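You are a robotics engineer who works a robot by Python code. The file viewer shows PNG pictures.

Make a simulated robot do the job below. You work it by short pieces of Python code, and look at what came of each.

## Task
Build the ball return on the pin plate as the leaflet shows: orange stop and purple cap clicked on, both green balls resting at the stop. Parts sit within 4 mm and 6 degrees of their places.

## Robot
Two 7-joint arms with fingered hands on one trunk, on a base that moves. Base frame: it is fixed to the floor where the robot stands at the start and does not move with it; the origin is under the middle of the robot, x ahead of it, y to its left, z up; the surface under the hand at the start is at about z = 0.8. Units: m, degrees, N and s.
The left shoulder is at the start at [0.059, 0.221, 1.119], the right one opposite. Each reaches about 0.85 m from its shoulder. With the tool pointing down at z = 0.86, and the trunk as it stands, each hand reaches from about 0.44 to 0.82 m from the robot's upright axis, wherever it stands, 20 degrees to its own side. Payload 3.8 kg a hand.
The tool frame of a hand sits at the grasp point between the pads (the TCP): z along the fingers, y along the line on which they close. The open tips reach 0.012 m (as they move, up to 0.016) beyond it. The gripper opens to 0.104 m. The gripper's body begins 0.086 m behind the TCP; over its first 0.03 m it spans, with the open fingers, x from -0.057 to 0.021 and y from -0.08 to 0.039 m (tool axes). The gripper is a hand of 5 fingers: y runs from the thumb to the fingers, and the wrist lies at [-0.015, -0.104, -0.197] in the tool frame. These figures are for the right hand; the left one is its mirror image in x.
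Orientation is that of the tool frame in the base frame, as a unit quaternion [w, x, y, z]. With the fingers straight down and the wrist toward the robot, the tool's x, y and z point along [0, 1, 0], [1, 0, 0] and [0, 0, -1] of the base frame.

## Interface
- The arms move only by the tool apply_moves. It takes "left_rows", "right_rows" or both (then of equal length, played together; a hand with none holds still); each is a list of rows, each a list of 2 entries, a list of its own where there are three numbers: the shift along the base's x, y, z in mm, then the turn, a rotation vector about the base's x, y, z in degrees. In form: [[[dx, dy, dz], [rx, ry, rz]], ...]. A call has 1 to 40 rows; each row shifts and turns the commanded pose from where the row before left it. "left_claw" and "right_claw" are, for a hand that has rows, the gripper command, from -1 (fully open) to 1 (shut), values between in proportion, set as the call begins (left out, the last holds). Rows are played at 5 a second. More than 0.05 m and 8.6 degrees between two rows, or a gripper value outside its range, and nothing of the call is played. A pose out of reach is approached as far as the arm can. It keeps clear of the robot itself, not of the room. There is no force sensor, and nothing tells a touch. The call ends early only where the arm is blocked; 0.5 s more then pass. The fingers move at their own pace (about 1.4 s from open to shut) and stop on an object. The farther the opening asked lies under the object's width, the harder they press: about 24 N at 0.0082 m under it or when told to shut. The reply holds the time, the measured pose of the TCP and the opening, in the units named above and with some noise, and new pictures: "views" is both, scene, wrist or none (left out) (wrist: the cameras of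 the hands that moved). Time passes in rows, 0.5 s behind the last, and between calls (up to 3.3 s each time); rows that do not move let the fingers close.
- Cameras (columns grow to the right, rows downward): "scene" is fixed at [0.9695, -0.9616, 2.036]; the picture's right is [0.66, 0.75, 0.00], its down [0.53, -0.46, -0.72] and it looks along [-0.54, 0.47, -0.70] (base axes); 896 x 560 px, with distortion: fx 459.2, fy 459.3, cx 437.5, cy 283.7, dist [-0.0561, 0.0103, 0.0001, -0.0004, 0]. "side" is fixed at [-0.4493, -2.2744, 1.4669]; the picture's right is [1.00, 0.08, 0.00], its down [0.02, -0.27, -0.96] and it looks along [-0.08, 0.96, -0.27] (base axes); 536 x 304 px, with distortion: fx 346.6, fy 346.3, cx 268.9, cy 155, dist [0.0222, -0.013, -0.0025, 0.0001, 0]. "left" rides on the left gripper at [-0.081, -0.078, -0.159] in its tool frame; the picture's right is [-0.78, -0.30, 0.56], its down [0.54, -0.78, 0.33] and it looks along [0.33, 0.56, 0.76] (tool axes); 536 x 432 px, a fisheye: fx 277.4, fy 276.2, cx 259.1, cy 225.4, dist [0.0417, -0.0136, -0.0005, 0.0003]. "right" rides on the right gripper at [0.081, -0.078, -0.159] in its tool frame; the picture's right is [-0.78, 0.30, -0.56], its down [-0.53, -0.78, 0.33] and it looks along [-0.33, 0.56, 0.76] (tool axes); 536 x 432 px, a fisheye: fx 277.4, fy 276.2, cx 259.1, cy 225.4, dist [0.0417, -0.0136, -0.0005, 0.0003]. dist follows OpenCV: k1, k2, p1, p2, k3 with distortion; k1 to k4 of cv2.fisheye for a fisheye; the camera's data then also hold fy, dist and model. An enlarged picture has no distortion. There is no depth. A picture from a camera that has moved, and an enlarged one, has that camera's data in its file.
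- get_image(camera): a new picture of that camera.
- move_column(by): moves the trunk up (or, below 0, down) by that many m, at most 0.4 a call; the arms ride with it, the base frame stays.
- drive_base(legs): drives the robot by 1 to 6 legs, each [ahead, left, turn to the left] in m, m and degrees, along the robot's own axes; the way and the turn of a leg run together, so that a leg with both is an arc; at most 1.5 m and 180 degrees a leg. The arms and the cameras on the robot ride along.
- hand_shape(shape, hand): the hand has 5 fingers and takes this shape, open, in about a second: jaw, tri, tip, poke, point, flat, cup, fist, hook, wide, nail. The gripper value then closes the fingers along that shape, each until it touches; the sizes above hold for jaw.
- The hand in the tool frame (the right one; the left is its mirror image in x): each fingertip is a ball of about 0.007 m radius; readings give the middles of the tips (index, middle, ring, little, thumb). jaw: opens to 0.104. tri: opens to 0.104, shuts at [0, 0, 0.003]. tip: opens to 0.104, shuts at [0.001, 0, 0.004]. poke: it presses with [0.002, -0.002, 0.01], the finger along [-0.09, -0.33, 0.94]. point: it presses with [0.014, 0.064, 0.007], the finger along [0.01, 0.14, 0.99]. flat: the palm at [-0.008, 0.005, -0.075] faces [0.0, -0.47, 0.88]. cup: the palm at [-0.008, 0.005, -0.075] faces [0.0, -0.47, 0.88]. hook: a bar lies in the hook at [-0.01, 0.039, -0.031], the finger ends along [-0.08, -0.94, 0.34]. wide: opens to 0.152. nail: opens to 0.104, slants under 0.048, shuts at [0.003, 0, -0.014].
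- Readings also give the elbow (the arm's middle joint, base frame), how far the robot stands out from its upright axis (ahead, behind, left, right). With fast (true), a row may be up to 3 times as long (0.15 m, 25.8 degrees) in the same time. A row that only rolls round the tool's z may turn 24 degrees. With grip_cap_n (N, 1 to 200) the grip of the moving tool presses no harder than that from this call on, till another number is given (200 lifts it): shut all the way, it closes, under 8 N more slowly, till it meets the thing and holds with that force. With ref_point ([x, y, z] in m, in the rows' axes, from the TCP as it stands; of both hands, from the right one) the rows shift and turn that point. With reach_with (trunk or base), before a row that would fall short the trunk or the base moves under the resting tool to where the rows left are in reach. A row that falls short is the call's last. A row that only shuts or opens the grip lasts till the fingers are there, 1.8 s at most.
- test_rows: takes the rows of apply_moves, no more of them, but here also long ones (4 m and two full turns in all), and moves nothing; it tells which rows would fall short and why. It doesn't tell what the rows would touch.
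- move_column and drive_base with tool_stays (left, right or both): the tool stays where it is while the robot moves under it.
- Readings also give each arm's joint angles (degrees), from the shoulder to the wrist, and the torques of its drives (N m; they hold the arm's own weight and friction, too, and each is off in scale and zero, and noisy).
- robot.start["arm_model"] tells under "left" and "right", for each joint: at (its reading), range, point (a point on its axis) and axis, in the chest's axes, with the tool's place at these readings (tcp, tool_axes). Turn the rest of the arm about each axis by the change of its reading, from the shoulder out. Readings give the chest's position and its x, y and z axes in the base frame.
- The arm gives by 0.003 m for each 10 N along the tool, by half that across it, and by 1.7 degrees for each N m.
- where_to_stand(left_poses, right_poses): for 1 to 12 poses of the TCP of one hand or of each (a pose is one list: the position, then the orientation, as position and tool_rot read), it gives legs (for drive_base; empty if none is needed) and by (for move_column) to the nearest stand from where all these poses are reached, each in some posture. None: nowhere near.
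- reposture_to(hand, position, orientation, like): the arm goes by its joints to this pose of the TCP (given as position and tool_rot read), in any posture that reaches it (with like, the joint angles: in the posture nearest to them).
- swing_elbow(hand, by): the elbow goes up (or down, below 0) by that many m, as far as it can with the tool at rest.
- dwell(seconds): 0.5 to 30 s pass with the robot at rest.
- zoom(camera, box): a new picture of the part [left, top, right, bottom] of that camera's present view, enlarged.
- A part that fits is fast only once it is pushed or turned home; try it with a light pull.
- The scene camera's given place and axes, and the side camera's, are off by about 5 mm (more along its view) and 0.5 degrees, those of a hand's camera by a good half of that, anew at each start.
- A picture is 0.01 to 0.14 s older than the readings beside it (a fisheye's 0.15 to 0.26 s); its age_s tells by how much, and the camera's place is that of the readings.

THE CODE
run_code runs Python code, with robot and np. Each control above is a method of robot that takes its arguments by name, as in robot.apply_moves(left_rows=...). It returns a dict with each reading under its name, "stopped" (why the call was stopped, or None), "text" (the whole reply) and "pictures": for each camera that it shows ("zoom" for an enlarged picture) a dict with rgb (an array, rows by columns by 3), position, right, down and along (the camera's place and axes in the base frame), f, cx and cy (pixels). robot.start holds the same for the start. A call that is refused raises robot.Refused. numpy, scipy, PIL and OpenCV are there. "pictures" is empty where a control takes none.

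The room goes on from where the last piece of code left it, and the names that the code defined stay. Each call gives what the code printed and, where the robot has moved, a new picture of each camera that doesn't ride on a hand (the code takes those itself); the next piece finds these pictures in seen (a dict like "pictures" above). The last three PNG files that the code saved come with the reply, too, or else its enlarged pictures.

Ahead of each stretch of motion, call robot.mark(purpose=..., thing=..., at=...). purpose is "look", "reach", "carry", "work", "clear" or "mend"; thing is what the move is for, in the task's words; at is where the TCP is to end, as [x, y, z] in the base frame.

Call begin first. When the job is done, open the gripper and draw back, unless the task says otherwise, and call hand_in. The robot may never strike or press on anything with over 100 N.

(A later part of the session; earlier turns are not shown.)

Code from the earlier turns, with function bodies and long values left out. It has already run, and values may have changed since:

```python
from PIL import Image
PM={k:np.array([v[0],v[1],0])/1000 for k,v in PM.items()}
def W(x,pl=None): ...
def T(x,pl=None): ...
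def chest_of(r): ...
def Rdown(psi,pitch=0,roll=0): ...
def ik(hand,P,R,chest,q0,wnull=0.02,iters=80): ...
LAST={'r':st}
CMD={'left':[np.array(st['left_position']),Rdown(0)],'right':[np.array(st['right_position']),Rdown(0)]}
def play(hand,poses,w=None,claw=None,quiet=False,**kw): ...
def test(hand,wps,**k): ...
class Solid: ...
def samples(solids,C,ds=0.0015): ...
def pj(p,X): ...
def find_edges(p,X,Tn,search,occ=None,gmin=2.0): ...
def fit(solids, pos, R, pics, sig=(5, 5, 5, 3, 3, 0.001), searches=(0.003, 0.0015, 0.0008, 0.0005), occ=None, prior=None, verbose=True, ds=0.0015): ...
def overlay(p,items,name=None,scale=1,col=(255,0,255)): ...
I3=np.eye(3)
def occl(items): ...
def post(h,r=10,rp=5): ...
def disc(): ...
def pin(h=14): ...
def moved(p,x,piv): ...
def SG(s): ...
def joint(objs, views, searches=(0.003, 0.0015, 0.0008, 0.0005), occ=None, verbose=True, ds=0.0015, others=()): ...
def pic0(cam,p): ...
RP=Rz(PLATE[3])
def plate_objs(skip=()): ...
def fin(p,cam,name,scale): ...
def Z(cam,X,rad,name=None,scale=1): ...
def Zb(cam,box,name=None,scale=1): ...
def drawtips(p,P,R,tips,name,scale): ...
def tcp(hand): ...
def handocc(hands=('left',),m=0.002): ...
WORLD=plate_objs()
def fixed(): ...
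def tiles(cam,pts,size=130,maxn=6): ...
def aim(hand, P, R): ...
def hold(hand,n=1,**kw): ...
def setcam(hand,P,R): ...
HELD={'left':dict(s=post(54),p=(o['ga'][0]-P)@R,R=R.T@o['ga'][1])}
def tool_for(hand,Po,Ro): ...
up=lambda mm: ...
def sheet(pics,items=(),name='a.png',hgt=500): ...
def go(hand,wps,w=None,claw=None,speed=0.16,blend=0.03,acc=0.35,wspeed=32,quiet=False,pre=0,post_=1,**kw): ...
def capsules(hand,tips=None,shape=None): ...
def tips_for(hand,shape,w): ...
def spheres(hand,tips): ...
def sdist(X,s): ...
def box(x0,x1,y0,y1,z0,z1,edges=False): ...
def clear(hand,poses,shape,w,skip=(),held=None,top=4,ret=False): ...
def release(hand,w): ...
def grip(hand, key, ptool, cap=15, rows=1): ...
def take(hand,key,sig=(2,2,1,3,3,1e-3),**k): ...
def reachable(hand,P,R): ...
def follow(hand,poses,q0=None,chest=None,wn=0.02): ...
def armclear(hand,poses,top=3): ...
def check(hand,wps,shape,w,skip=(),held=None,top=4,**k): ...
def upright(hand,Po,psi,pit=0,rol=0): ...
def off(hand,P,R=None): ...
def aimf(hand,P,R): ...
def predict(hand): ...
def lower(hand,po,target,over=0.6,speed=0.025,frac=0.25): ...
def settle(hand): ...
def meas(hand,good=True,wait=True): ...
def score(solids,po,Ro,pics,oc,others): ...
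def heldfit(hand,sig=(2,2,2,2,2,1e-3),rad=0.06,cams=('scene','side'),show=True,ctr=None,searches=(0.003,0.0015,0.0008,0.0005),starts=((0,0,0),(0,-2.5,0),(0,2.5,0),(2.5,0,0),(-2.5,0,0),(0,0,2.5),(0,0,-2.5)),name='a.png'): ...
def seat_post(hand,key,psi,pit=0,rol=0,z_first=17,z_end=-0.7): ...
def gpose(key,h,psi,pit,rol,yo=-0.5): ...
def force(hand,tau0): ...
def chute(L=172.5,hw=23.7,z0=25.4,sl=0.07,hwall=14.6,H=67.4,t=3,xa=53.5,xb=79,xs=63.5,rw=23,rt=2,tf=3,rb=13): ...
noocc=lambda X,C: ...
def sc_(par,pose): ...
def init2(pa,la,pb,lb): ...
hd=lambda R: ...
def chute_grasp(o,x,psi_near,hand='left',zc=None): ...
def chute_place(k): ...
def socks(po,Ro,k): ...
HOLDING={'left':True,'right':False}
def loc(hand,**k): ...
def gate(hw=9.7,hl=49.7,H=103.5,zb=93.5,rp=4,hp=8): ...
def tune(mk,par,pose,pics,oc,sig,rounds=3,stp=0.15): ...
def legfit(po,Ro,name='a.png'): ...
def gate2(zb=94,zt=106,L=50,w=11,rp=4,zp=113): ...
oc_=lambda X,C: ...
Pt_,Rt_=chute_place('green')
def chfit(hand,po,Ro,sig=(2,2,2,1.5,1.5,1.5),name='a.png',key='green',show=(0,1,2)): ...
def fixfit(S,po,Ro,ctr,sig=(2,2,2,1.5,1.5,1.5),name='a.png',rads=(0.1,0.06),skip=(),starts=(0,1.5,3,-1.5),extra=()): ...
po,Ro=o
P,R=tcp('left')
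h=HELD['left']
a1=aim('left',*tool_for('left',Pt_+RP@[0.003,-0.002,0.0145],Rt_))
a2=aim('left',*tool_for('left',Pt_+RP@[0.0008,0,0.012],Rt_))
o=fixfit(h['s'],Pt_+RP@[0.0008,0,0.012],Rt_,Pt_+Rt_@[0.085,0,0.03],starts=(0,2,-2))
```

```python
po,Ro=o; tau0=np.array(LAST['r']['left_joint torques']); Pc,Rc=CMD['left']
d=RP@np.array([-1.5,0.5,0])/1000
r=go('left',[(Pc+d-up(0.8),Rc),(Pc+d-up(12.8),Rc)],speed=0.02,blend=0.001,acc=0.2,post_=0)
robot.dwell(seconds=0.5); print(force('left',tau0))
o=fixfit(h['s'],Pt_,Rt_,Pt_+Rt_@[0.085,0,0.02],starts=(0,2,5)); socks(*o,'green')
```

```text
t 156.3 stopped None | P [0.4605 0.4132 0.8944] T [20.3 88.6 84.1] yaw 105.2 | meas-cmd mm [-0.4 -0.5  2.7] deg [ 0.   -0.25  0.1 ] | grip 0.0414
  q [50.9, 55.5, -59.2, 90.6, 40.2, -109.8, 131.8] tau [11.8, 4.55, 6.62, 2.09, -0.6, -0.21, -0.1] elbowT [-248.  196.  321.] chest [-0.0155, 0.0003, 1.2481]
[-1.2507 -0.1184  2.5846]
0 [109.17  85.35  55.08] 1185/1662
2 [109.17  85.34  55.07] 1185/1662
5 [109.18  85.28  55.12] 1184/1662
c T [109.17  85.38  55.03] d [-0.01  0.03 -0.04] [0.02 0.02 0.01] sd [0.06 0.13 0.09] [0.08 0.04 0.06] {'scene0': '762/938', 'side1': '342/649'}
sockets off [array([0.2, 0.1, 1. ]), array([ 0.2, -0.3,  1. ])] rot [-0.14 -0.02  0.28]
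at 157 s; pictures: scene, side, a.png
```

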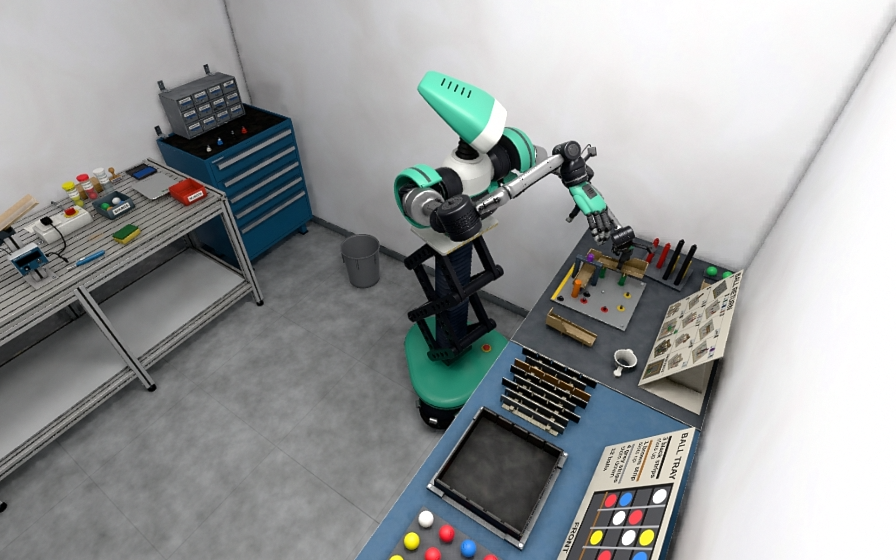

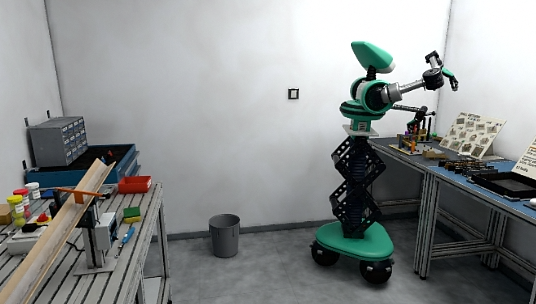

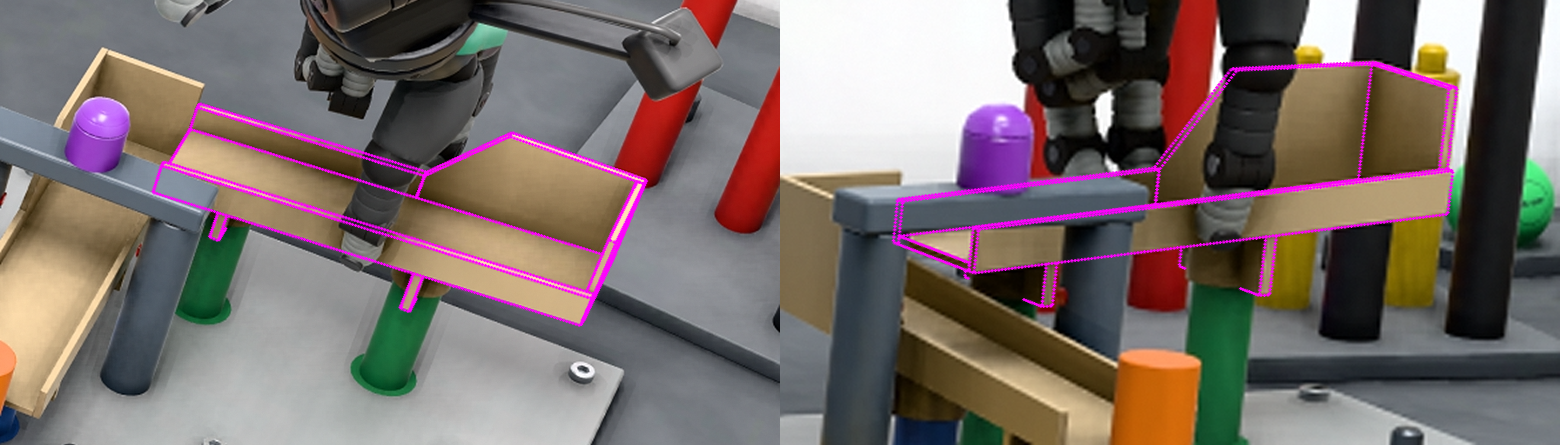

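```python
WORLD['CG']=dict(s=h['s'],p=o[0].copy(),R=o[1].copy())
print({k:((T(WORLD[k]['p'])*1000).round(1),round(max(s.V[:,2].max() for s in WORLD[k]['s'])*1000,1)) for k in ('ra','rb','ya','yb','ka','kb','STOP','G1')})
def scan(key,hgt,psis,w=0.034,pit=0,rol=0,rise=0.05,skip=()):
    for psi in psis:
        Pg,Rg=gpose(key,hgt,psi,pit,rol); s_=clear('left',[(Pg+[0,0,rise],Rg),(Pg,Rg)],'tri',w,skip=(key,)+tuple(skip),ret=True)
        q,err,marg,pts=ik('left',Pg,Rg,chest_of(LAST['r']),[20,50,0,70,50,-60,psi],iters=60)
        print(key,psi,[(k[1],round(float(v[0])*1000,1)) for k,v in s_[:3]],'q',q.round().astype(int).tolist(),'err %.3f'%err)
scan('ra',101,(-45,-30,-15,8,30,45,60,75)); scan('rb',101,(-45,-30,-15,8,30,45,60,75))
```

```text
{'ra': (array([ 99.3, 276.1,   0. ]), np.float64(123.0)), 'rb': (array([145. , 270.3,   0. ]), np.float64(123.0)), 'ya': (array([190.5, 264.4,   0. ]), np.float64(93.5)), 'yb': (array([236.1, 258.6,   0. ]), np.float64(93.5)), 'ka': (array([184.1, 213. ,   0. ]), np.float64(197.0)), 'kb': (array([229.7, 206.7,   0. ]), np.float64(197.0)), 'STOP': (array([-85. , -77.5,   0. ]), np.float64(71.6)), 'G1': (array([45., 85.,  0.]), np.float64(64.0))}
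ra -45 [('rb', 6.3), ('wall', 27.6), ('ka', 40.8)] q [81, 44, -15, 4, 46, -75, -114] err 0.174
ra -30 [('rb', -3.7), ('ka', 40.8), ('wall', 40.9)] q [46, 54, -6, 33, 76, -77, -74] err 0.000
ra -15 [('rb', -7.8), ('ya', 43.9), ('ka', 44.2)] q [30, 56, 1, 51, 75, -68, -52] err 0.000
ra 8 [('rb', -7.2), ('ya', 46.5), ('ka', 46.8)] q [16, 58, 5, 67, 64, -58, -16] err 0.000
ra 30 [('rb', -6.0), ('ya', 47.8), ('ka', 54.5)] q [12, 61, 1, 75, 47, -57, 20] err 0.000
ra 45 [('rb', -3.4), ('ya', 49.1), ('ka', 63.4)] q [15, 62, -6, 78, 38, -62, 42] err 0.000
ra 60 [('rb', 4.6), ('ya', 53.7), ('ka', 71.7)] q [22, 62, -14, 77, 31, -70, 60] err 0.000
ra 75 [('rb', 13.8), ('ya', 60.2), ('ka', 68.5)] q [31, 60, -23, 73, 27, -79, 75] err 0.000
rb -45 [('ka', 5.4), ('ra', 14.5), ('ya', 16.3)] q [71, 55, -11, 22, 75, -88, -92] err 0.177
rb -30 [('ra', 6.7), ('ka', 10.7), ('ya', 11.3)] q [67, 53, -14, 21, 77, -77, -74] err 0.124
rb -15 [('ra', 0.9), ('ya', 8.3), ('ka', 10.1)] q [57, 49, -10, 24, 68, -67, -63] err 0.000
rb 8 [('ra', -1.9), ('ya', 10.9), ('ka', 19.1)] q [36, 53, -6, 51, 60, -58, -22] err 0.000
rb 30 [('ra', 0.7), ('ya', 9.2), ('ka', 32.6)] q [31, 55, -9, 61, 44, -58, 14] err 0.000
rb 45 [('ra', 6.2), ('ya', 11.5), ('ka', 38.0)] q [33, 55, -15, 63, 34, -62, 36] err 0.000
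rb 60 [('ra', 14.0), ('ya', 16.5), ('ka', 35.1)] q [38, 54, -21, 62, 27, -69, 54] err 0.000
rb 75 [('ra', 18.0), ('ya', 22.5), ('ka', 28.1)] q [45, 51, -28, 57, 22, -76, 69] err 0.000
at 157 s; pictures: none, as the robot has not moved
```

```python
scan('ra',101,(75,85,95),w=0.058)
Pg,Rg=gpose('ra',101,85,0,0); ag=aimf('left',Pg,Rg); Pc,Rc=CMD['left']
wps=[(Pc+up(70),Rc),(ag[0]+up(55),ag[1]),ag]
check('left',wps,'tri',0.058,blend=0.04,top=6)
```

```text
ra 75 [('rb', 21.2), ('ya', 60.7), ('ka', 68.5)] q [31, 60, -23, 73, 27, -79, 75] err 0.000
ra 85 [('rb', 27.4), ('ka', 56.9), ('ya', 67.2)] q [37, 59, -29, 69, 26, -84, 83] err 0.000
ra 95 [('rb', 33.3), ('ka', 47.8), ('kb', 67.1)] q [44, 56, -34, 64, 26, -89, 90] err 0.000
clear: hand-CG 0.1 @0.00 [0, -36, 2]; hand-ra 18.6 @0.98 [0, -36, 2]; hand-rb 24.6 @0.98 [-9, 36, 3]; hand-CB 29.6 @0.00 [51, 16, -38]; hand-G1 30.3 @0.00 [0, -36, 2]; hand-GATE 41.1 @0.10 [5, -44, -16]
arm: [(112, 'ka'), (114, 'CAP'), (114, 'CG')] end q [ 72.  68. -84.  68.  49. -75.  96.] elbowT [-260.  236.  391.] max err 0.0000 min margin 4
13 rows: every row is in reach
at 157 s; pictures: scene, side
```

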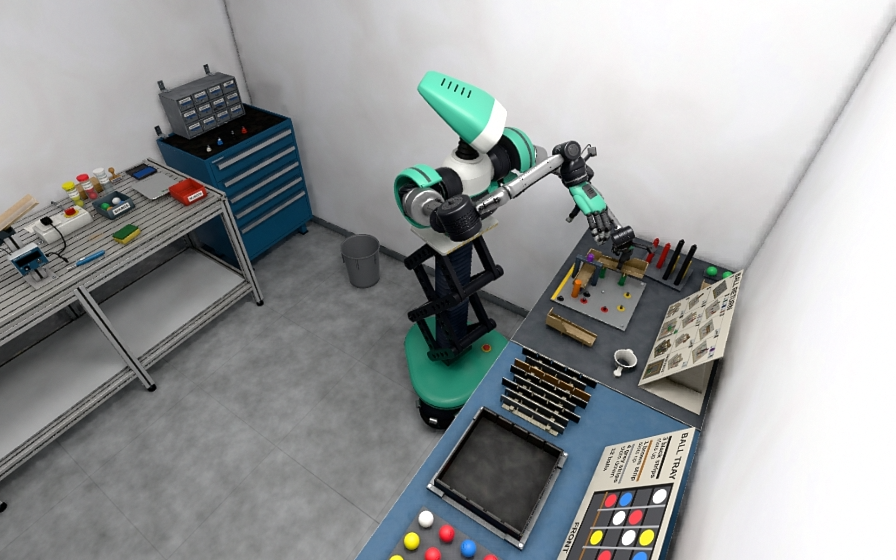

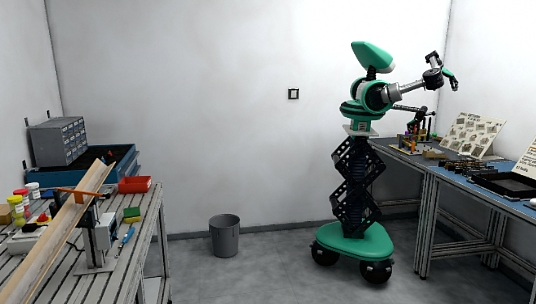

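```python
release('left',0.064); HOLDING['left']=False; HELD.pop('left'); THING='red post'
Pg,Rg=gpose('ra',101,80,0,0); ag=aimf('left',Pg,Rg)
wps=[(Pc+up(75),Rc),(ag[0]+up(55),ag[1]),(ag[0]+up(1.5),ag[1])]
robot.mark(purpose='reach',thing=THING,at=ag[0].tolist())
r=go('left',wps,blend=0.04,post_=0)
P,R=meas('left')
def postchk(key,hand='left',name='a.png',sig=(1.5,1.5,0.3,1,1,1e-3)):
    o_=WORLD[key]; H=max(s.V[:,2].max() for s in o_['s']); c=o_['p']+[0,0,H*0.55]
    pics=[Z(hand,o_['p']+[0,0,H-0.035],0.05),Z('scene',c,H*0.6),Z('side',c,H*0.6)]
    others=[(x['s'],x['p'],x['R']) for k,x in WORLD.items() if not x.get('flat') and k!=key]
    oo=joint({key:dict(s=o_['s'],p=o_['p'],R=o_['R'],sig=sig)},{p['cam']:dict(pics=[p]) for p in pics},occ=handocc(('left','right')),searches=(0.002,0.001,0.0005),others=others)[key]
    sheet(pics,[(o_['s'],*oo)],name); P,R=tcp(hand); ax=oo[1][:,2]; t=((P+R[:,2]*0.003-oo[0])@ax)
    print('post axis at tips in tool',((oo[0]+ax*t-P)@R*1000).round(2),'height %.1f'%(t*1000)); return oo
oo=postchk('ra')
o=fixfit(WORLD['CG']['s'],WORLD['CG']['p'],WORLD['CG']['R'],Pt_+Rt_@[0.085,0,0.02],starts=(0,),skip=('CG',),name='b.png'); socks(*o,'green'); WORLD['CG'].update(p=o[0].copy(),R=o[1].copy())
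```

```text
t 161.5 stopped None | P [0.4893 0.614  0.9164] T [100.8 274.8 106.1] yaw 80.2 | meas-cmd mm [-0.7 -0.1  0.5] deg [ 0.16 -0.04  0.24] | grip 0.0639
  q [54.1, 68.7, -59.6, 71.5, 41.6, -76.2, 88.3] tau [10.98, 7.6, 6.9, 1.57, -0.76, 0.1, 0.03] elbowT [-274.  241.  369.] chest [-0.0153, 0.0009, 1.2486]
loc left T [100.93 274.56 105.71] true-cmd [-0.5  -0.25  0.1 ] [ 0.06 -0.05  0.1 ] true-read [ 0.01 -0.18  0.07] step [ 1.39 -1.27  0.4 ] [0.15 0.19 0.1 ] 5 tiles
ra T [ 99.4  276.17  -0.19] d [ 0.06  0.07 -0.19] [-0.18 -0.16  0.  ] sd [0.11 0.19 0.18] [0.12 0.07 0.  ] {'left': '213/232', 'scene': '108/153', 'side': '23/62'}
post axis at tips in tool [2.39 1.07 3.02] height 102.9
0 [109.16  85.14  55.08] 1376/1834
c T [109.16  85.16  55.06] d [-0.    0.02 -0.02] [0.02 0.01 0.01] sd [0.06 0.12 0.09] [0.07 0.04 0.06] {'scene0': '849/1061', 'side1': '404/753'}
sockets off [array([ 0.2, -0.1,  1. ]), array([ 0.2, -0.4,  1. ])] rot [ 0.03 -0.03  0.24]
at 162 s; pictures: scene, side, a.png, b.png
```

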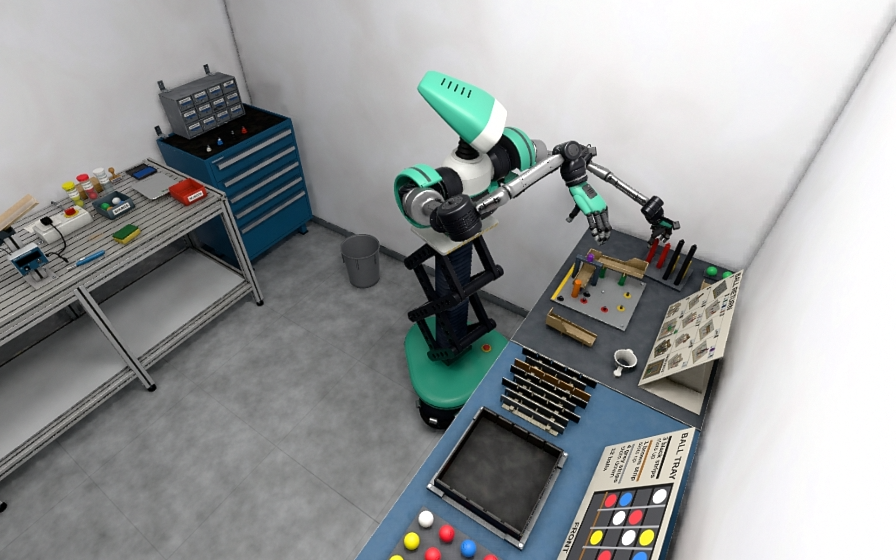

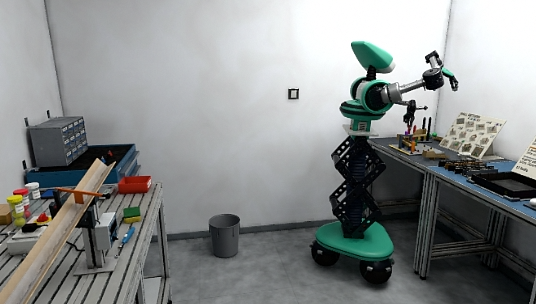

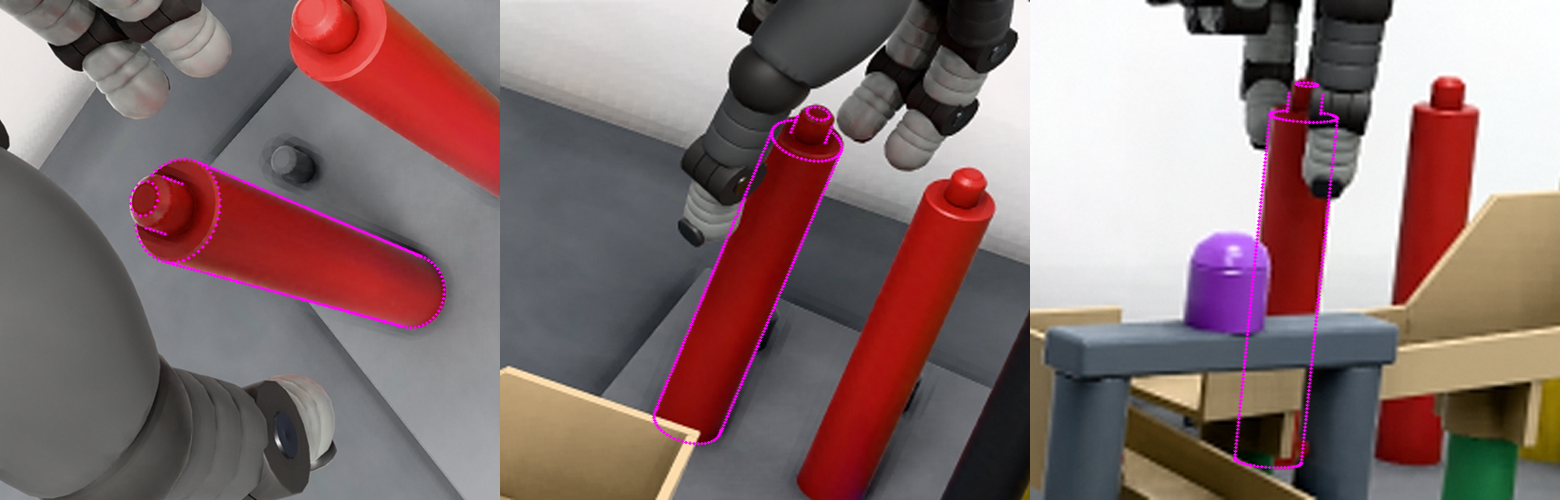

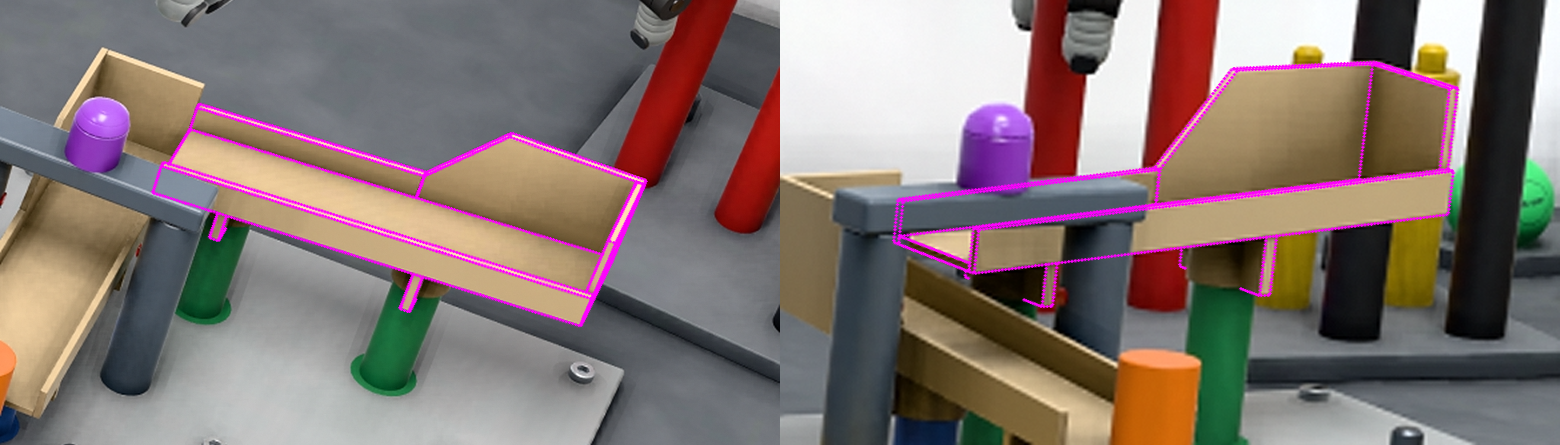

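```python
WORLD['ra'].update(p=oo[0].copy(),R=I3); WORLD['ra']['p'][2]=W([0,0,0])[2]
Pg,Rg=gpose('ra',101,80,0,0,yo=-1); ag=aim('left',Pg,Rg)
r=play('left',[ag,ag,ag,ag,ag,ag,ag],claw=1,grip_cap_n=15); robot.dwell(seconds=1.0)
po,Ro=take('left','ra',rad=0.07); HOLDING['left']=True
print(LAST['r']['left_fingertips'])
Pc,Rc=CMD['left']
ah=aimf('left',*upright('left',W(PM['r2'])+up(21),35))
wps=[(Pc+up(50),Rc),(W([0.03,0.19,0.215]),Rdown(65)),(W([-0.005,0.03,0.22]),Rdown(45)),(ah[0]+up(40),ah[1]),ah]
check('left',wps,'tri',0.016,held=HELD['left'],blend=0.03,top=8)
```

```text
t 163.9 stopped None | P [0.4877 0.6166 0.9149] T [ 99.9 277.7 104.6] yaw 79.8 | meas-cmd mm [-0.6  0.4  0.7] deg [ 0.06 -0.05 -0.11] | grip 0.0165
  q [53.6, 69.1, -59.5, 71.5, 41.9, -75.3, 88.0] tau [11.39, 8.0, 7.21, 1.26, -0.69, 0.06, -0.06] elbowT [-273.  242.  366.] chest [-0.0153, 0.0009, 1.2486]
loc left T [100.12 277.2  104.82] true-cmd [-0.24 -0.05  0.92] [ 0.07  0.01 -0.1 ] true-read [ 0.34 -0.44  0.18] step [ 0.56 -0.41  0.78] [ 0.02  0.06 -0.19] 5 tiles
held T [ 99.89 275.08   1.3 ] d [-0.01  0.03 -0.14] [-0.03 -0.02  0.  ] sd [0.09 0.14 0.24] [0.11 0.07 0.  ] {'left': '151/188', 'scene': '122/162', 'side': '33/58'}
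held in tool [ -0.81  -2.02 103.52] tilt(T) [-0.54  0.55] yawT -15.21 score 309/418
[[-0.0094, 0.0133, 0.0044], [0.0089, 0.0128, 0.004], [0.0249, -0.0064, -0.0551], [0.0363, -0.0089, -0.0623], [0.0003, -0.018, 0.0036]]
clear: part-rack 0.2 @0.00 [7, 4, 104]; part-pin_r2 6.1 @1.00 [5, 6, 104]; part-table 10.2 @0.00 [7, 4, 104]; part-GATE 10.6 @0.71 [5, -10, 104]; part-CB 11.8 @0.91 [8, -7, 104]; hand-rb 12.7 @0.00 [-14, 22, -10]; part-STOP 18.3 @0.99 [6, -10, 58]; part-plate 19.3 @1.00 [8, -7, 104]
arm: [(75, 'wall'), (119, 'ka'), (124, 'CG')] end q [ 64.  59. -80. 123.  33. -92.  99.] elbowT [-239.  204.  355.] max err 0.0000 min margin 18
19 rows: every row is in reach
at 165 s; pictures: scene, side, a.png
```

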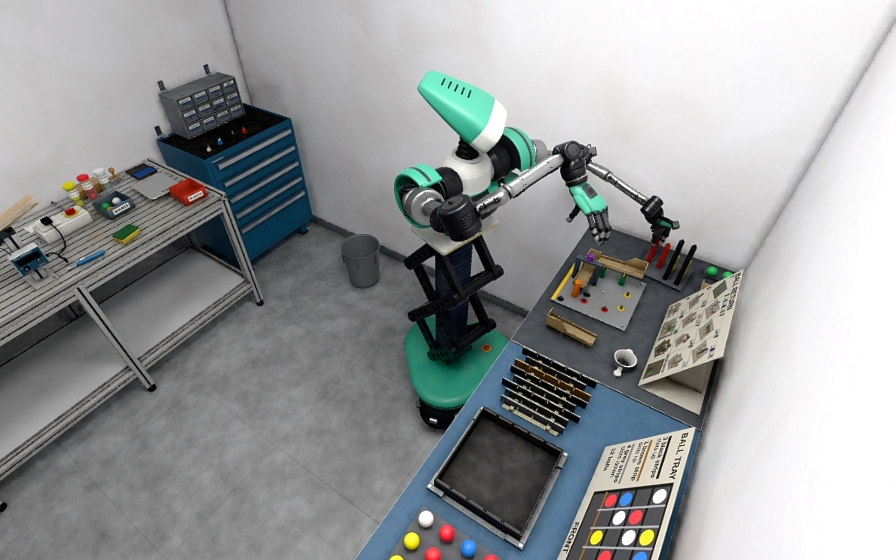

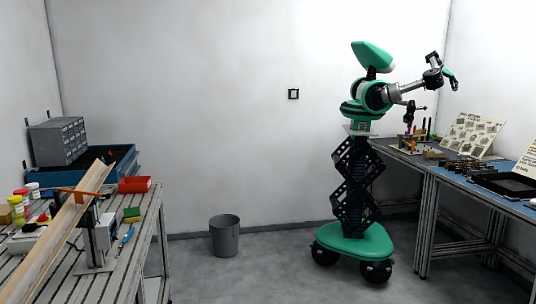

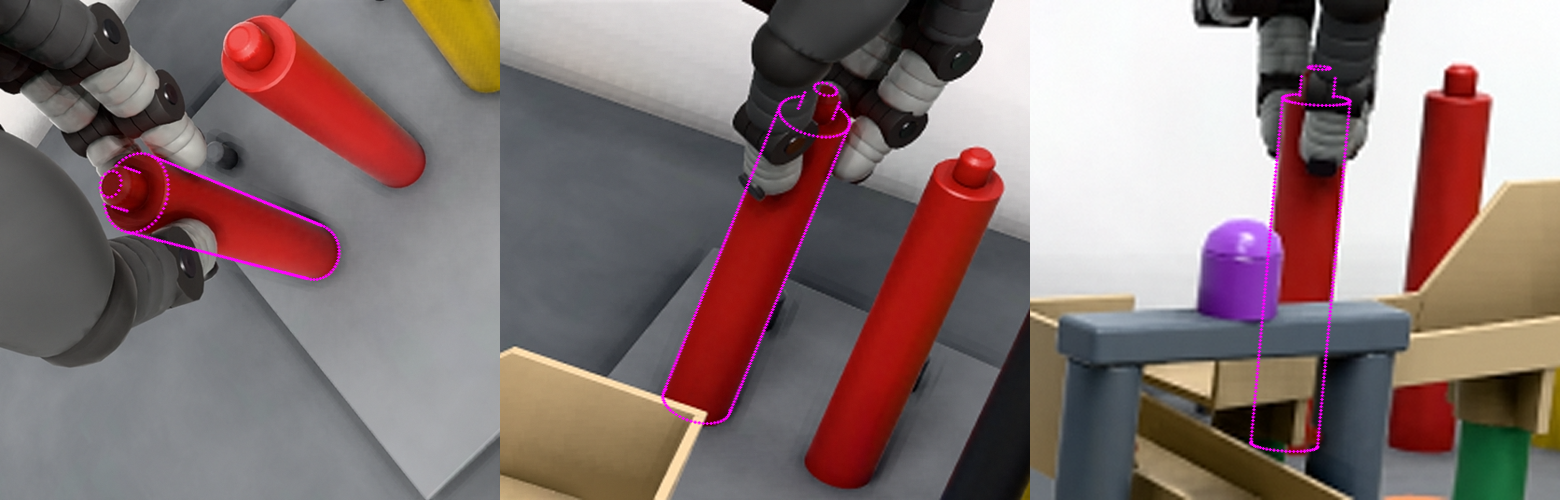

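```python
wps=[(Pc+up(55),Rc),(W([0.03,0.19,0.215]),Rdown(65)),(W([0.012,0.03,0.222]),Rdown(45)),(ah[0]+up(42)+RP@[0.008,0,0],ah[1]),ah]
ok=check('left',wps,'tri',0.016,held=HELD['left'],blend=0.03,top=8)
robot.mark(purpose='carry',thing=THING,at=(ah[0]-up(21)).tolist())
r=go('left',wps,blend=0.03,speed=0.15,post_=0)
P,R=meas('left')
po,Ro=heldfit('left',rad=0.07); print('foot off',((po-W(PM['r2']))@RP*1000).round(2))
```

```text
clear: part-rack 0.2 @0.00 [7, 4, 104]; part-pin_r2 6.1 @1.00 [5, 6, 104]; part-table 10.2 @0.00 [7, 4, 104]; hand-rb 12.7 @0.00 [-14, 22, -10]; part-CG 15.3 @0.49 [-9, 3, 103]; part-CB 15.4 @1.00 [9, -4, 81]; part-STOP 18.3 @1.00 [6, -10, 58]; part-plate 19.3 @1.00 [8, -7, 104]
arm: [(75, 'wall'), (119, 'ka'), (124, 'CG')] end q [ 64.  59. -80. 123.  33. -92.  99.] elbowT [-239.  204.  356.] max err 0.0000 min margin 19
19 rows: every row is in reach
t 169.2 stopped None | P [0.4454 0.2281 0.9349] T [-42.9 -86.1 124.6] yaw 34.9 | meas-cmd mm [1.2 0.3 1.8] deg [-0.32 -0.04 -0.05] | grip 0.0105
  q [52.6, 57.6, -67.4, 123.1, 29.1, -94.7, 94.0] tau [10.84, 3.03, 7.27, 3.35, -0.77, 0.09, 0.0] elbowT [-251.  203.  328.] chest [-0.0152, 0.0009, 1.2489]
loc left T [-42.13 -86.55 125.24] true-cmd [2.   0.03 2.42] [-0.26 -0.01 -0.02] true-read [ 1.04 -0.27  0.1 ] step [-1.5   0.1   0.13] [-0.28 -0.06 -0.11] 6 tiles
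held T [-44.   -88.15  20.88] d [-0.   -0.04  0.  ] [-0.02  0.   -0.  ] sd [0.07 0.14 0.14] [0.11 0.06 0.  ] {'left': '158/167', 'scene': '114/183', 'side': '58/167'}
held in tool [ -1.84  -2.58 104.34] tilt(T) [0.15 1.31] yawT -60.12 score 348/530
foot off [ 1.   -3.15 20.88]
at 170 s; pictures: scene, side, a.png
```

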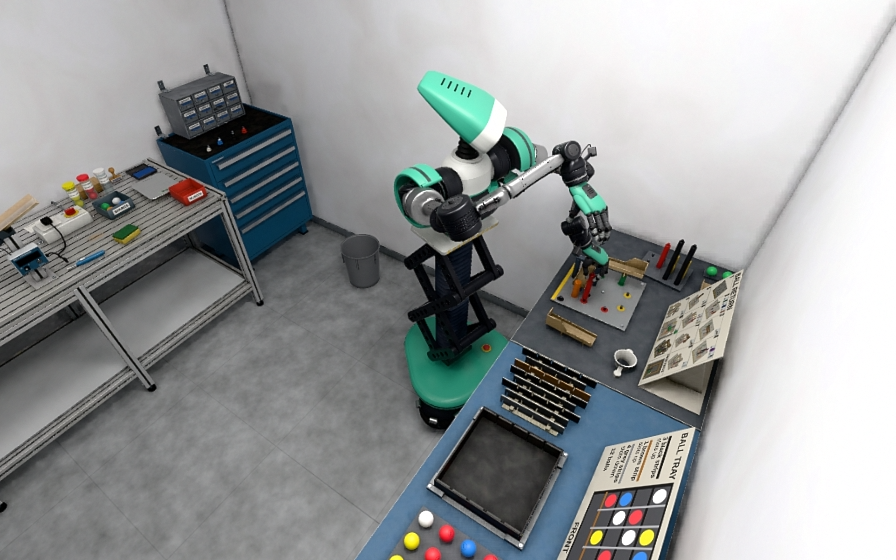

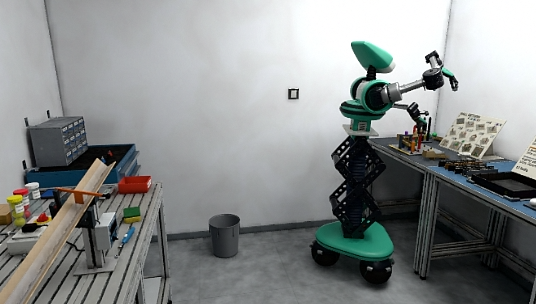

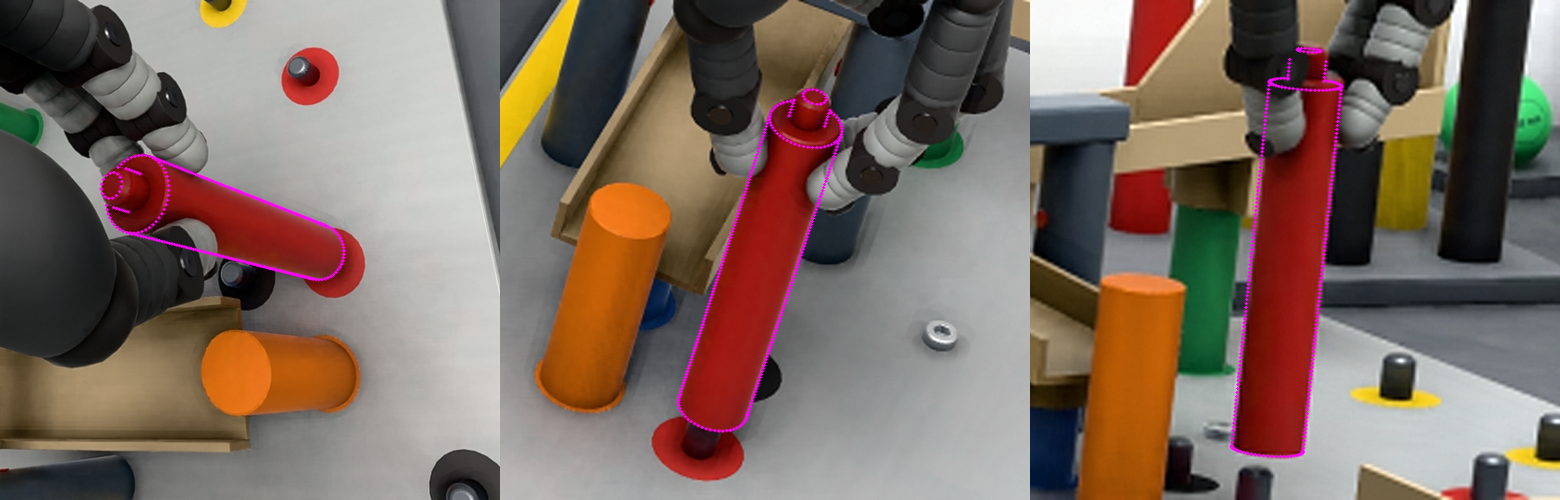

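```python
def place_post(key,psi,name,pit=0,rol=0,tol=0.9,hand='left',rad=0.07,z1=16.8):
    global po,Ro
    a=aim(hand,*upright(hand,W(PM[key])+up(z1),psi,pit,rol))
    go(hand,[a],speed=0.025,acc=0.2,wspeed=10,post_=0); meas(hand)
    po,Ro=heldfit(hand,rad=rad,starts=((0,0,0),(0,-1.5,0),(0,1.5,0)),name='b.png'); d=(po-W(PM[key]))@RP*1000; print('foot off',d.round(2))
    if np.hypot(*d[:2])>2.0 or np.degrees(np.hypot(*Ro[:2,2]))>1.5: print('not lowered'); return False
    tau0=np.array(LAST['r'][hand+'_joint torques'])
    lower(hand,po,W(PM[key]),over=0.8,frac=0.06); meas(hand,good=False); print('force',force(hand,tau0).round(1))
    po,Ro=heldfit(hand,rad=rad,starts=((0,0,0),(0,0,2),(0,0,-2))); print('seated off',((po-W(PM[key]))@RP*1000).round(2)); return True
place_post('r2',35,'R2')
```

```text
t 170.4 stopped None | P [0.4425 0.2281 0.9306] T [-45.7 -85.3 120.3] yaw 34.8 | meas-cmd mm [-0.3 -0.1  1.6] deg [-0.23 -0.05 -0.21] | grip 0.0105
  q [52.4, 56.9, -68.2, 123.1, 27.7, -95.8, 94.0] tau [10.95, 2.25, 7.19, 3.19, -0.85, -0.1, 0.0] elbowT [-250.  201.  326.] chest [-0.0153, 0.0008, 1.2489]
loc left T [-44.5  -85.12 120.68] true-cmd [0.76 0.37 1.92] [-0.28 -0.08 -0.13] true-read [1.07 0.38 0.34] step [-1.27  0.6  -0.19] [-0.03 -0.07 -0.11] 6 tiles
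held T [-46.14 -84.89  16.74] d [0.   0.01 0.04] [ 0.01 -0.   -0.  ] sd [0.06 0.14 0.16] [0.11 0.06 0.  ] {'left': '152/168', 'scene': '137/181', 'side': '46/167'}
held in tool [ -2.24  -2.88 103.88] tilt(T) [-0.05  0.17] yawT -60.12 score 346/532
foot off [-1.14  0.11 16.74]
t 172.3 stopped None | P [0.444  0.2288 0.914 ] T [-44.  -85.  103.7] yaw 34.8 | meas-cmd mm [0.1 0.4 2.5] deg [-0.18 -0.21 -0.21] | grip 0.0108
  q [51.0, 56.2, -69.2, 121.4, 25.7, -94.1, 94.6] tau [9.57, 2.79, 6.16, 2.95, -0.52, -0.01, -0.05] elbowT [-252.  198.  321.] chest [-0.0157, 0.0007, 1.249]
loc left T [-43.36 -86.1  104.46] true-cmd [ 1.   -0.47  3.25] [-0.23 -0.11 -0.11] true-read [ 1.04 -0.76  0.82] step [-0.44 -0.66  0.88] [-0.03 -0.09 -0.06] 6 tiles
force [0.3 0.8 3.2]
held T [-45.09 -85.26   0.92] d [0.   0.01 0.03] [ 0.01 -0.   -0.  ] sd [0.06 0.13 0.18] [0.11 0.07 0.  ] {'left': '134/162', 'scene': '116/179', 'side': '39/150'}
held in tool [ -1.64  -2.86 103.5 ] tilt(T) [-0.06 -0.14] yawT -60.11 score 320/516
seated off [-0.09 -0.26  0.92]
at 173 s; pictures: scene, side, b.png, a.png
```

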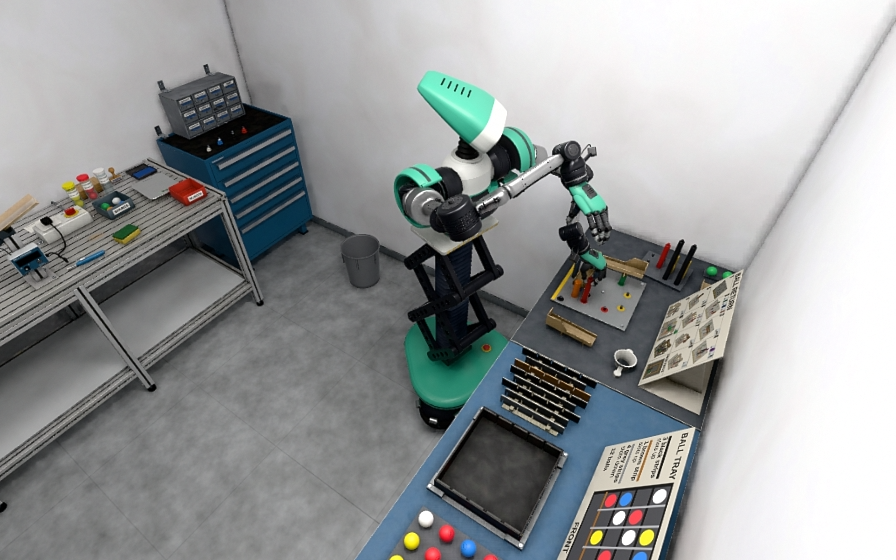

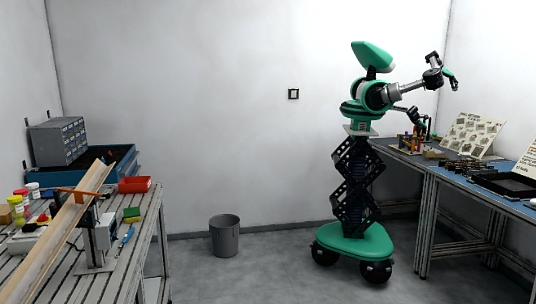

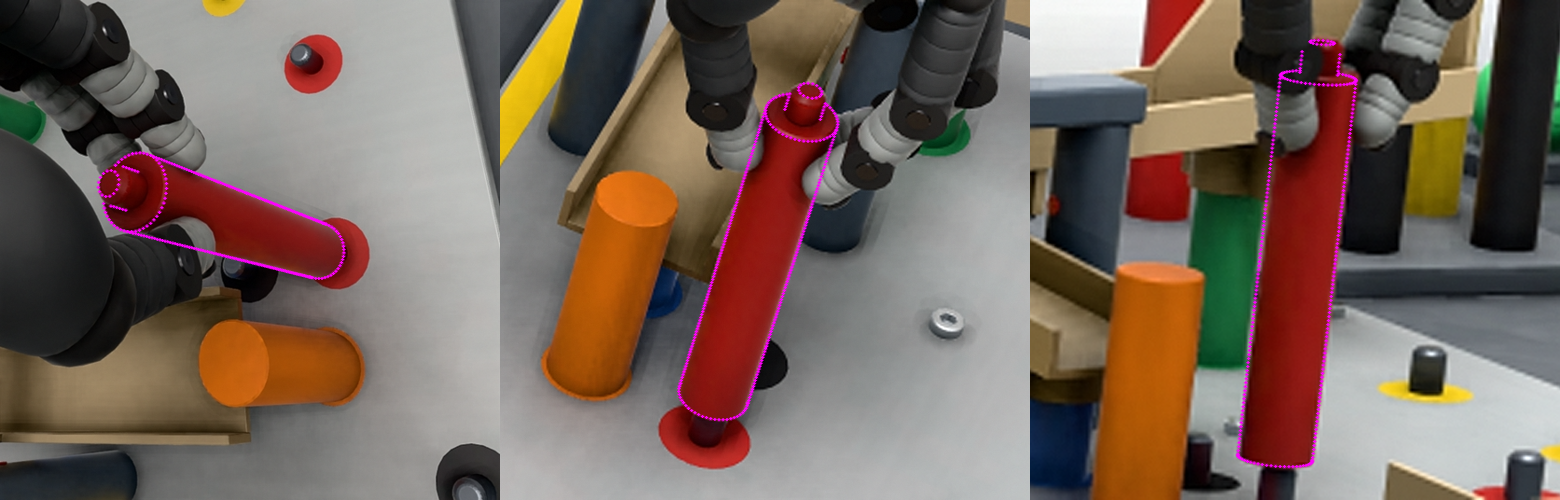

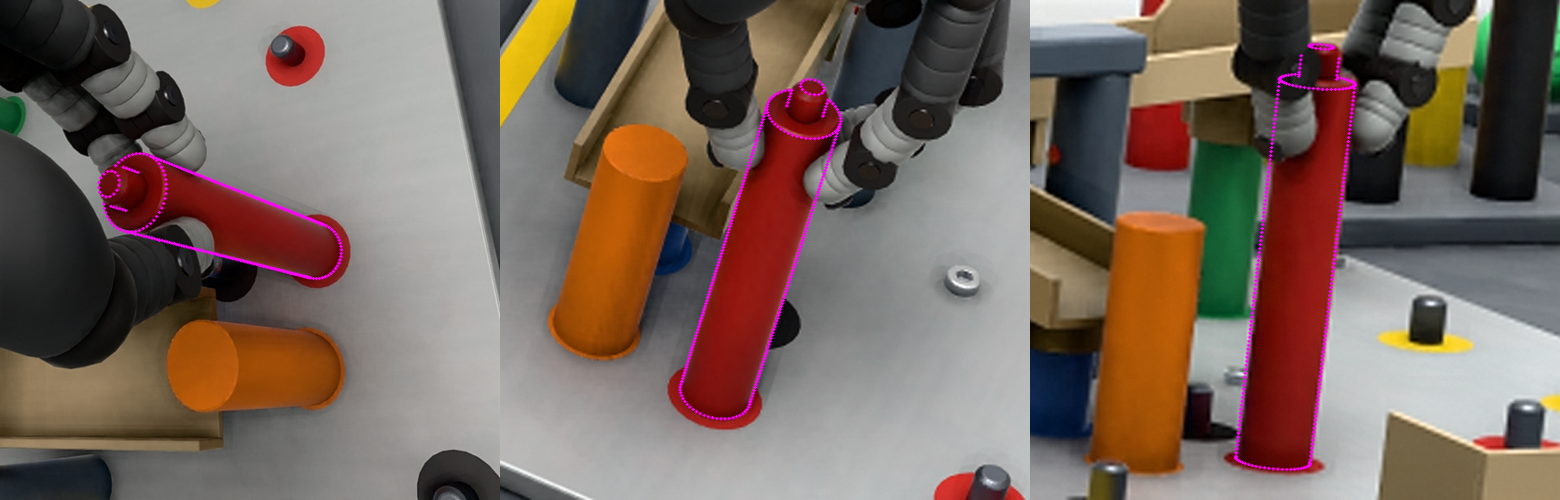

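```python
def done_post(name,key,hand='left',w=0.038):
    WORLD[name]=dict(s=HELD[hand]['s'],p=po.copy(),R=Ro.copy()); WORLD.pop('pin_'+key,None)
def letgo(w,hand='left'):
    release(hand,w); HOLDING[hand]=False; HELD.pop(hand)
done_post('R2','r2')
scan('rb',101,(30,45,55,65),w=0.038)
Pg,Rg=gpose('rb',101,55,0,0,yo=-1); ag=aimf('left',Pg,Rg); Pc,Rc=CMD['left']
wps=[(Pc+up(65),Rc),(W([0.06,0.15,0.18]),Rdown(48)),(ag[0]+up(55),ag[1]),(ag[0]+up(1),ag[1])]
ok=check('left',wps,'tri',0.038,blend=0.04,top=6)
if ok:
    letgo(0.038); robot.mark(purpose='reach',thing=THING,at=ag[0].tolist())
    r=go('left',wps,blend=0.04,speed=0.18,post_=0); P,R=meas('left'); oo=postchk('rb')
```

```text
rb 30 [('ya', 7.6), ('ka', 32.6), ('yb', 45.9)] q [31, 55, -9, 61, 44, -58, 14] err 0.000
rb 45 [('ya', 10.6), ('ka', 38.0), ('yb', 47.7)] q [33, 55, -15, 63, 34, -62, 36] err 0.000
rb 55 [('ya', 14.2), ('ka', 37.5), ('yb', 50.9)] q [36, 55, -19, 63, 29, -66, 48] err 0.000
rb 65 [('ya', 18.5), ('ka', 32.7), ('yb', 55.1)] q [40, 53, -24, 61, 25, -71, 59] err 0.000
clear: hand-R2 7.0 @0.03 [0, -26, 2]; hand-rb 7.4 @0.99 [0, -26, 2]; hand-ya 14.3 @1.00 [-9, 26, 3]; hand-STOP 21.0 @0.00 [0, -26, 2]; hand-ka 23.2 @0.78 [-14, 34, -10]; hand-CB 43.3 @0.00 [0, -26, 2]
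arm: [(84, 'wall'), (107, 'ka'), (134, 'CG')] end q [ 62.  67. -69.  63.  50. -56.  62.] elbowT [-264.  236.  375.] max err 0.0000 min margin 17
19 rows: every row is in reach
t 178.5 stopped None | P [0.5344 0.6205 0.9165] T [146.  269.2 106.2] yaw 54.6 | meas-cmd mm [ 0.7 -1.1  1.3] deg [-0.38 -0.14 -0.32] | grip 0.0389
  q [54.5, 66.1, -57.1, 62.6, 47.1, -58.2, 59.1] tau [11.85, 8.07, 6.76, 1.79, -0.61, 0.43, -0.02] elbowT [-268.  235.  362.] chest [-0.0162, 0.0003, 1.2503]
loc left T [146.79 269.32 106.58] true-cmd [ 1.42 -0.82  1.67] [-0.21 -0.04 -0.21] true-read [0.84 0.2  0.15] step [ 0.9  -0.58  0.71] [-0.19  0.09 -0.27] 6 tiles
rb T [144.88 270.24  -0.01] d [-0.12 -0.1  -0.01] [-0.44 -0.2  -0.  ] sd [0.07 0.16 0.15] [0.09 0.05 0.  ] {'left': '219/225', 'scene': '139/218', 'side': '19/96'}
post axis at tips in tool [ 2.68 -0.43  3.02] height 103.6
at 179 s; pictures: scene, side, a.png
```

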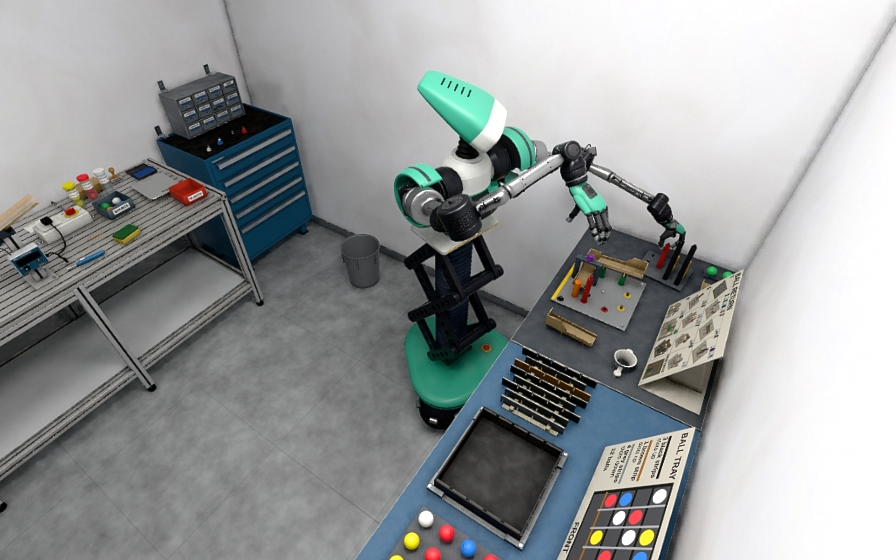

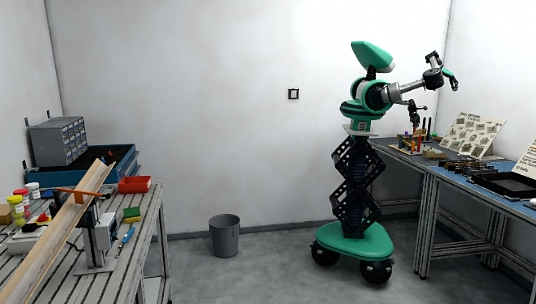

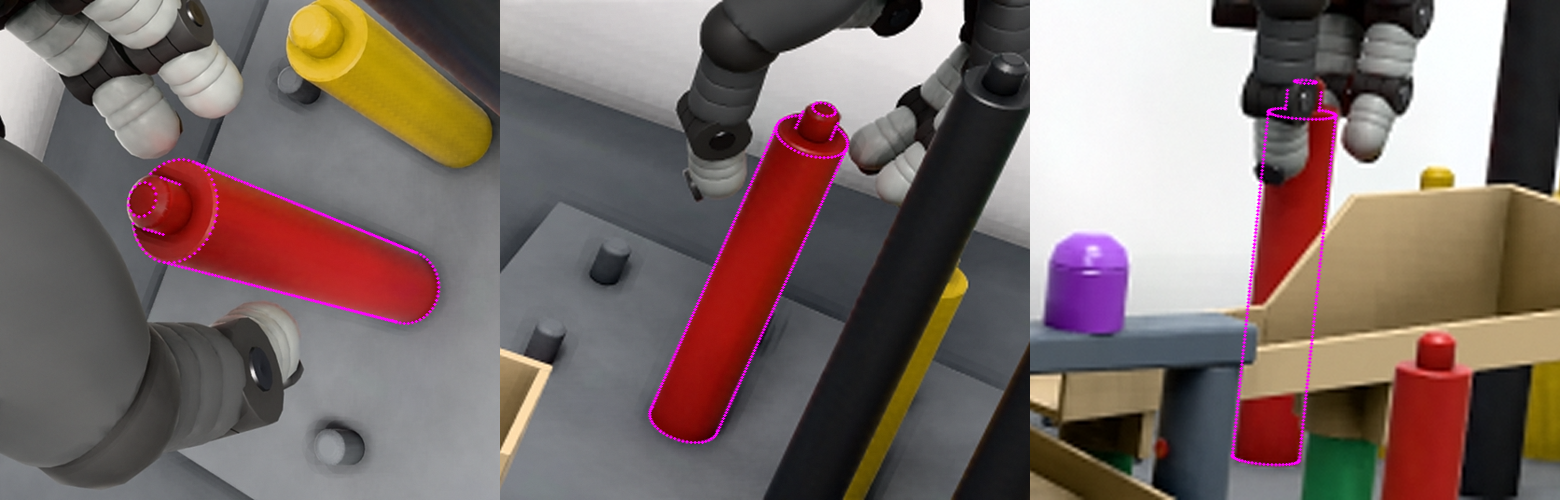

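```python
def close_on(key,hgt,psi,pit=0,rol=0,hand='left',rad=0.07):
    global po,Ro
    o_=WORLD[key]; mid=oo[0]+oo[1]@[0,0,hgt*0.7/1000]; o_['p']=np.r_[mid[:2],o_['p'][2]]
    Pg,Rg=gpose(key,hgt,psi,pit,rol,yo=-1.2); ag=aim(hand,Pg,Rg)
    play(hand,[ag]*5,claw=1,grip_cap_n=15); robot.dwell(seconds=1.0)
    po,Ro=take(hand,key,rad=rad); HOLDING[hand]=True; print(LAST['r'][hand+'_fingertips'])
close_on('rb',101,55)
Pc,Rc=CMD['left']
ah=aimf('left',*upright('left',W(PM['r1'])+up(20),40))
wps=[(Pc+up(55),Rc),(W([0.06,0.20,0.215]),Rdown(50)),(W([0.02,0.06,0.225]),Rdown(45)),(ah[0]+up(55),ah[1]),ah]
ok=check('left',wps,'tri',0.016,held=HELD['left'],blend=0.03,top=8)
```

```text
t 180.5 stopped None | P [0.5332 0.6221 0.9153] T [145.3 271.1 105. ] yaw 55.1 | meas-cmd mm [ 1.1 -1.4  2.7] deg [-0.17 -0.29 -0.12] | grip 0.0137
  q [54.0, 66.4, -57.3, 62.9, 46.4, -57.8, 60.4] tau [11.54, 7.55, 6.93, 1.41, -0.57, 0.51, -0.02] elbowT [-269.  236.  364.] chest [-0.0163, 0.0002, 1.2503]
loc left T [145.64 271.72 103.77] true-cmd [ 1.33 -0.72  1.44] [-0.04 -0.27  0.04] true-read [ 0.2   0.72 -1.27] step [ 0.02  0.26 -0.88] [ 0.16 -0.23  0.24] 6 tiles
held T [144.77 269.24  -0.01] d [ 0.01 -0.01  0.01] [-0.01 -0.01 -0.  ] sd [0.08 0.18 0.16] [0.09 0.06 0.  ] {'left': '160/181', 'scene': '106/180', 'side': '22/88'}
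held in tool [ -1.17  -2.75 103.76] tilt(T) [0.42 1.35] yawT -15.22 score 314/463
[[-0.0084, 0.0111, 0.0043], [0.0093, 0.0124, 0.0041], [0.0243, -0.0065, -0.0547], [0.0372, -0.008, -0.062], [-0.0004, -0.0171, 0.0027]]
clear: part-rack -1.7 @0.00 [1, 7, 104]; part-pin_r1 5.4 @1.00 [-3, 7, 104]; part-CG 6.3 @0.50 [-9, 3, 104]; part-table 8.3 @0.00 [1, 7, 104]; part-plate 18.0 @1.00 [-10, -8, 104]; hand-ya 18.4 @0.00 [-14, 22, -10]; part-ya 27.2 @0.00 [-9, 5, 36]; part-rpin_d 36.2 @0.01 [5, 5, 104]
arm: [(75, 'wall'), (106, 'ka'), (131, 'CG')] end q [ 65.  51. -77. 105.  33. -89.  94.] elbowT [-219.  172.  348.] max err 0.0000 min margin 20
20 rows: every row is in reach
at 181 s; pictures: scene, side, a.png
```

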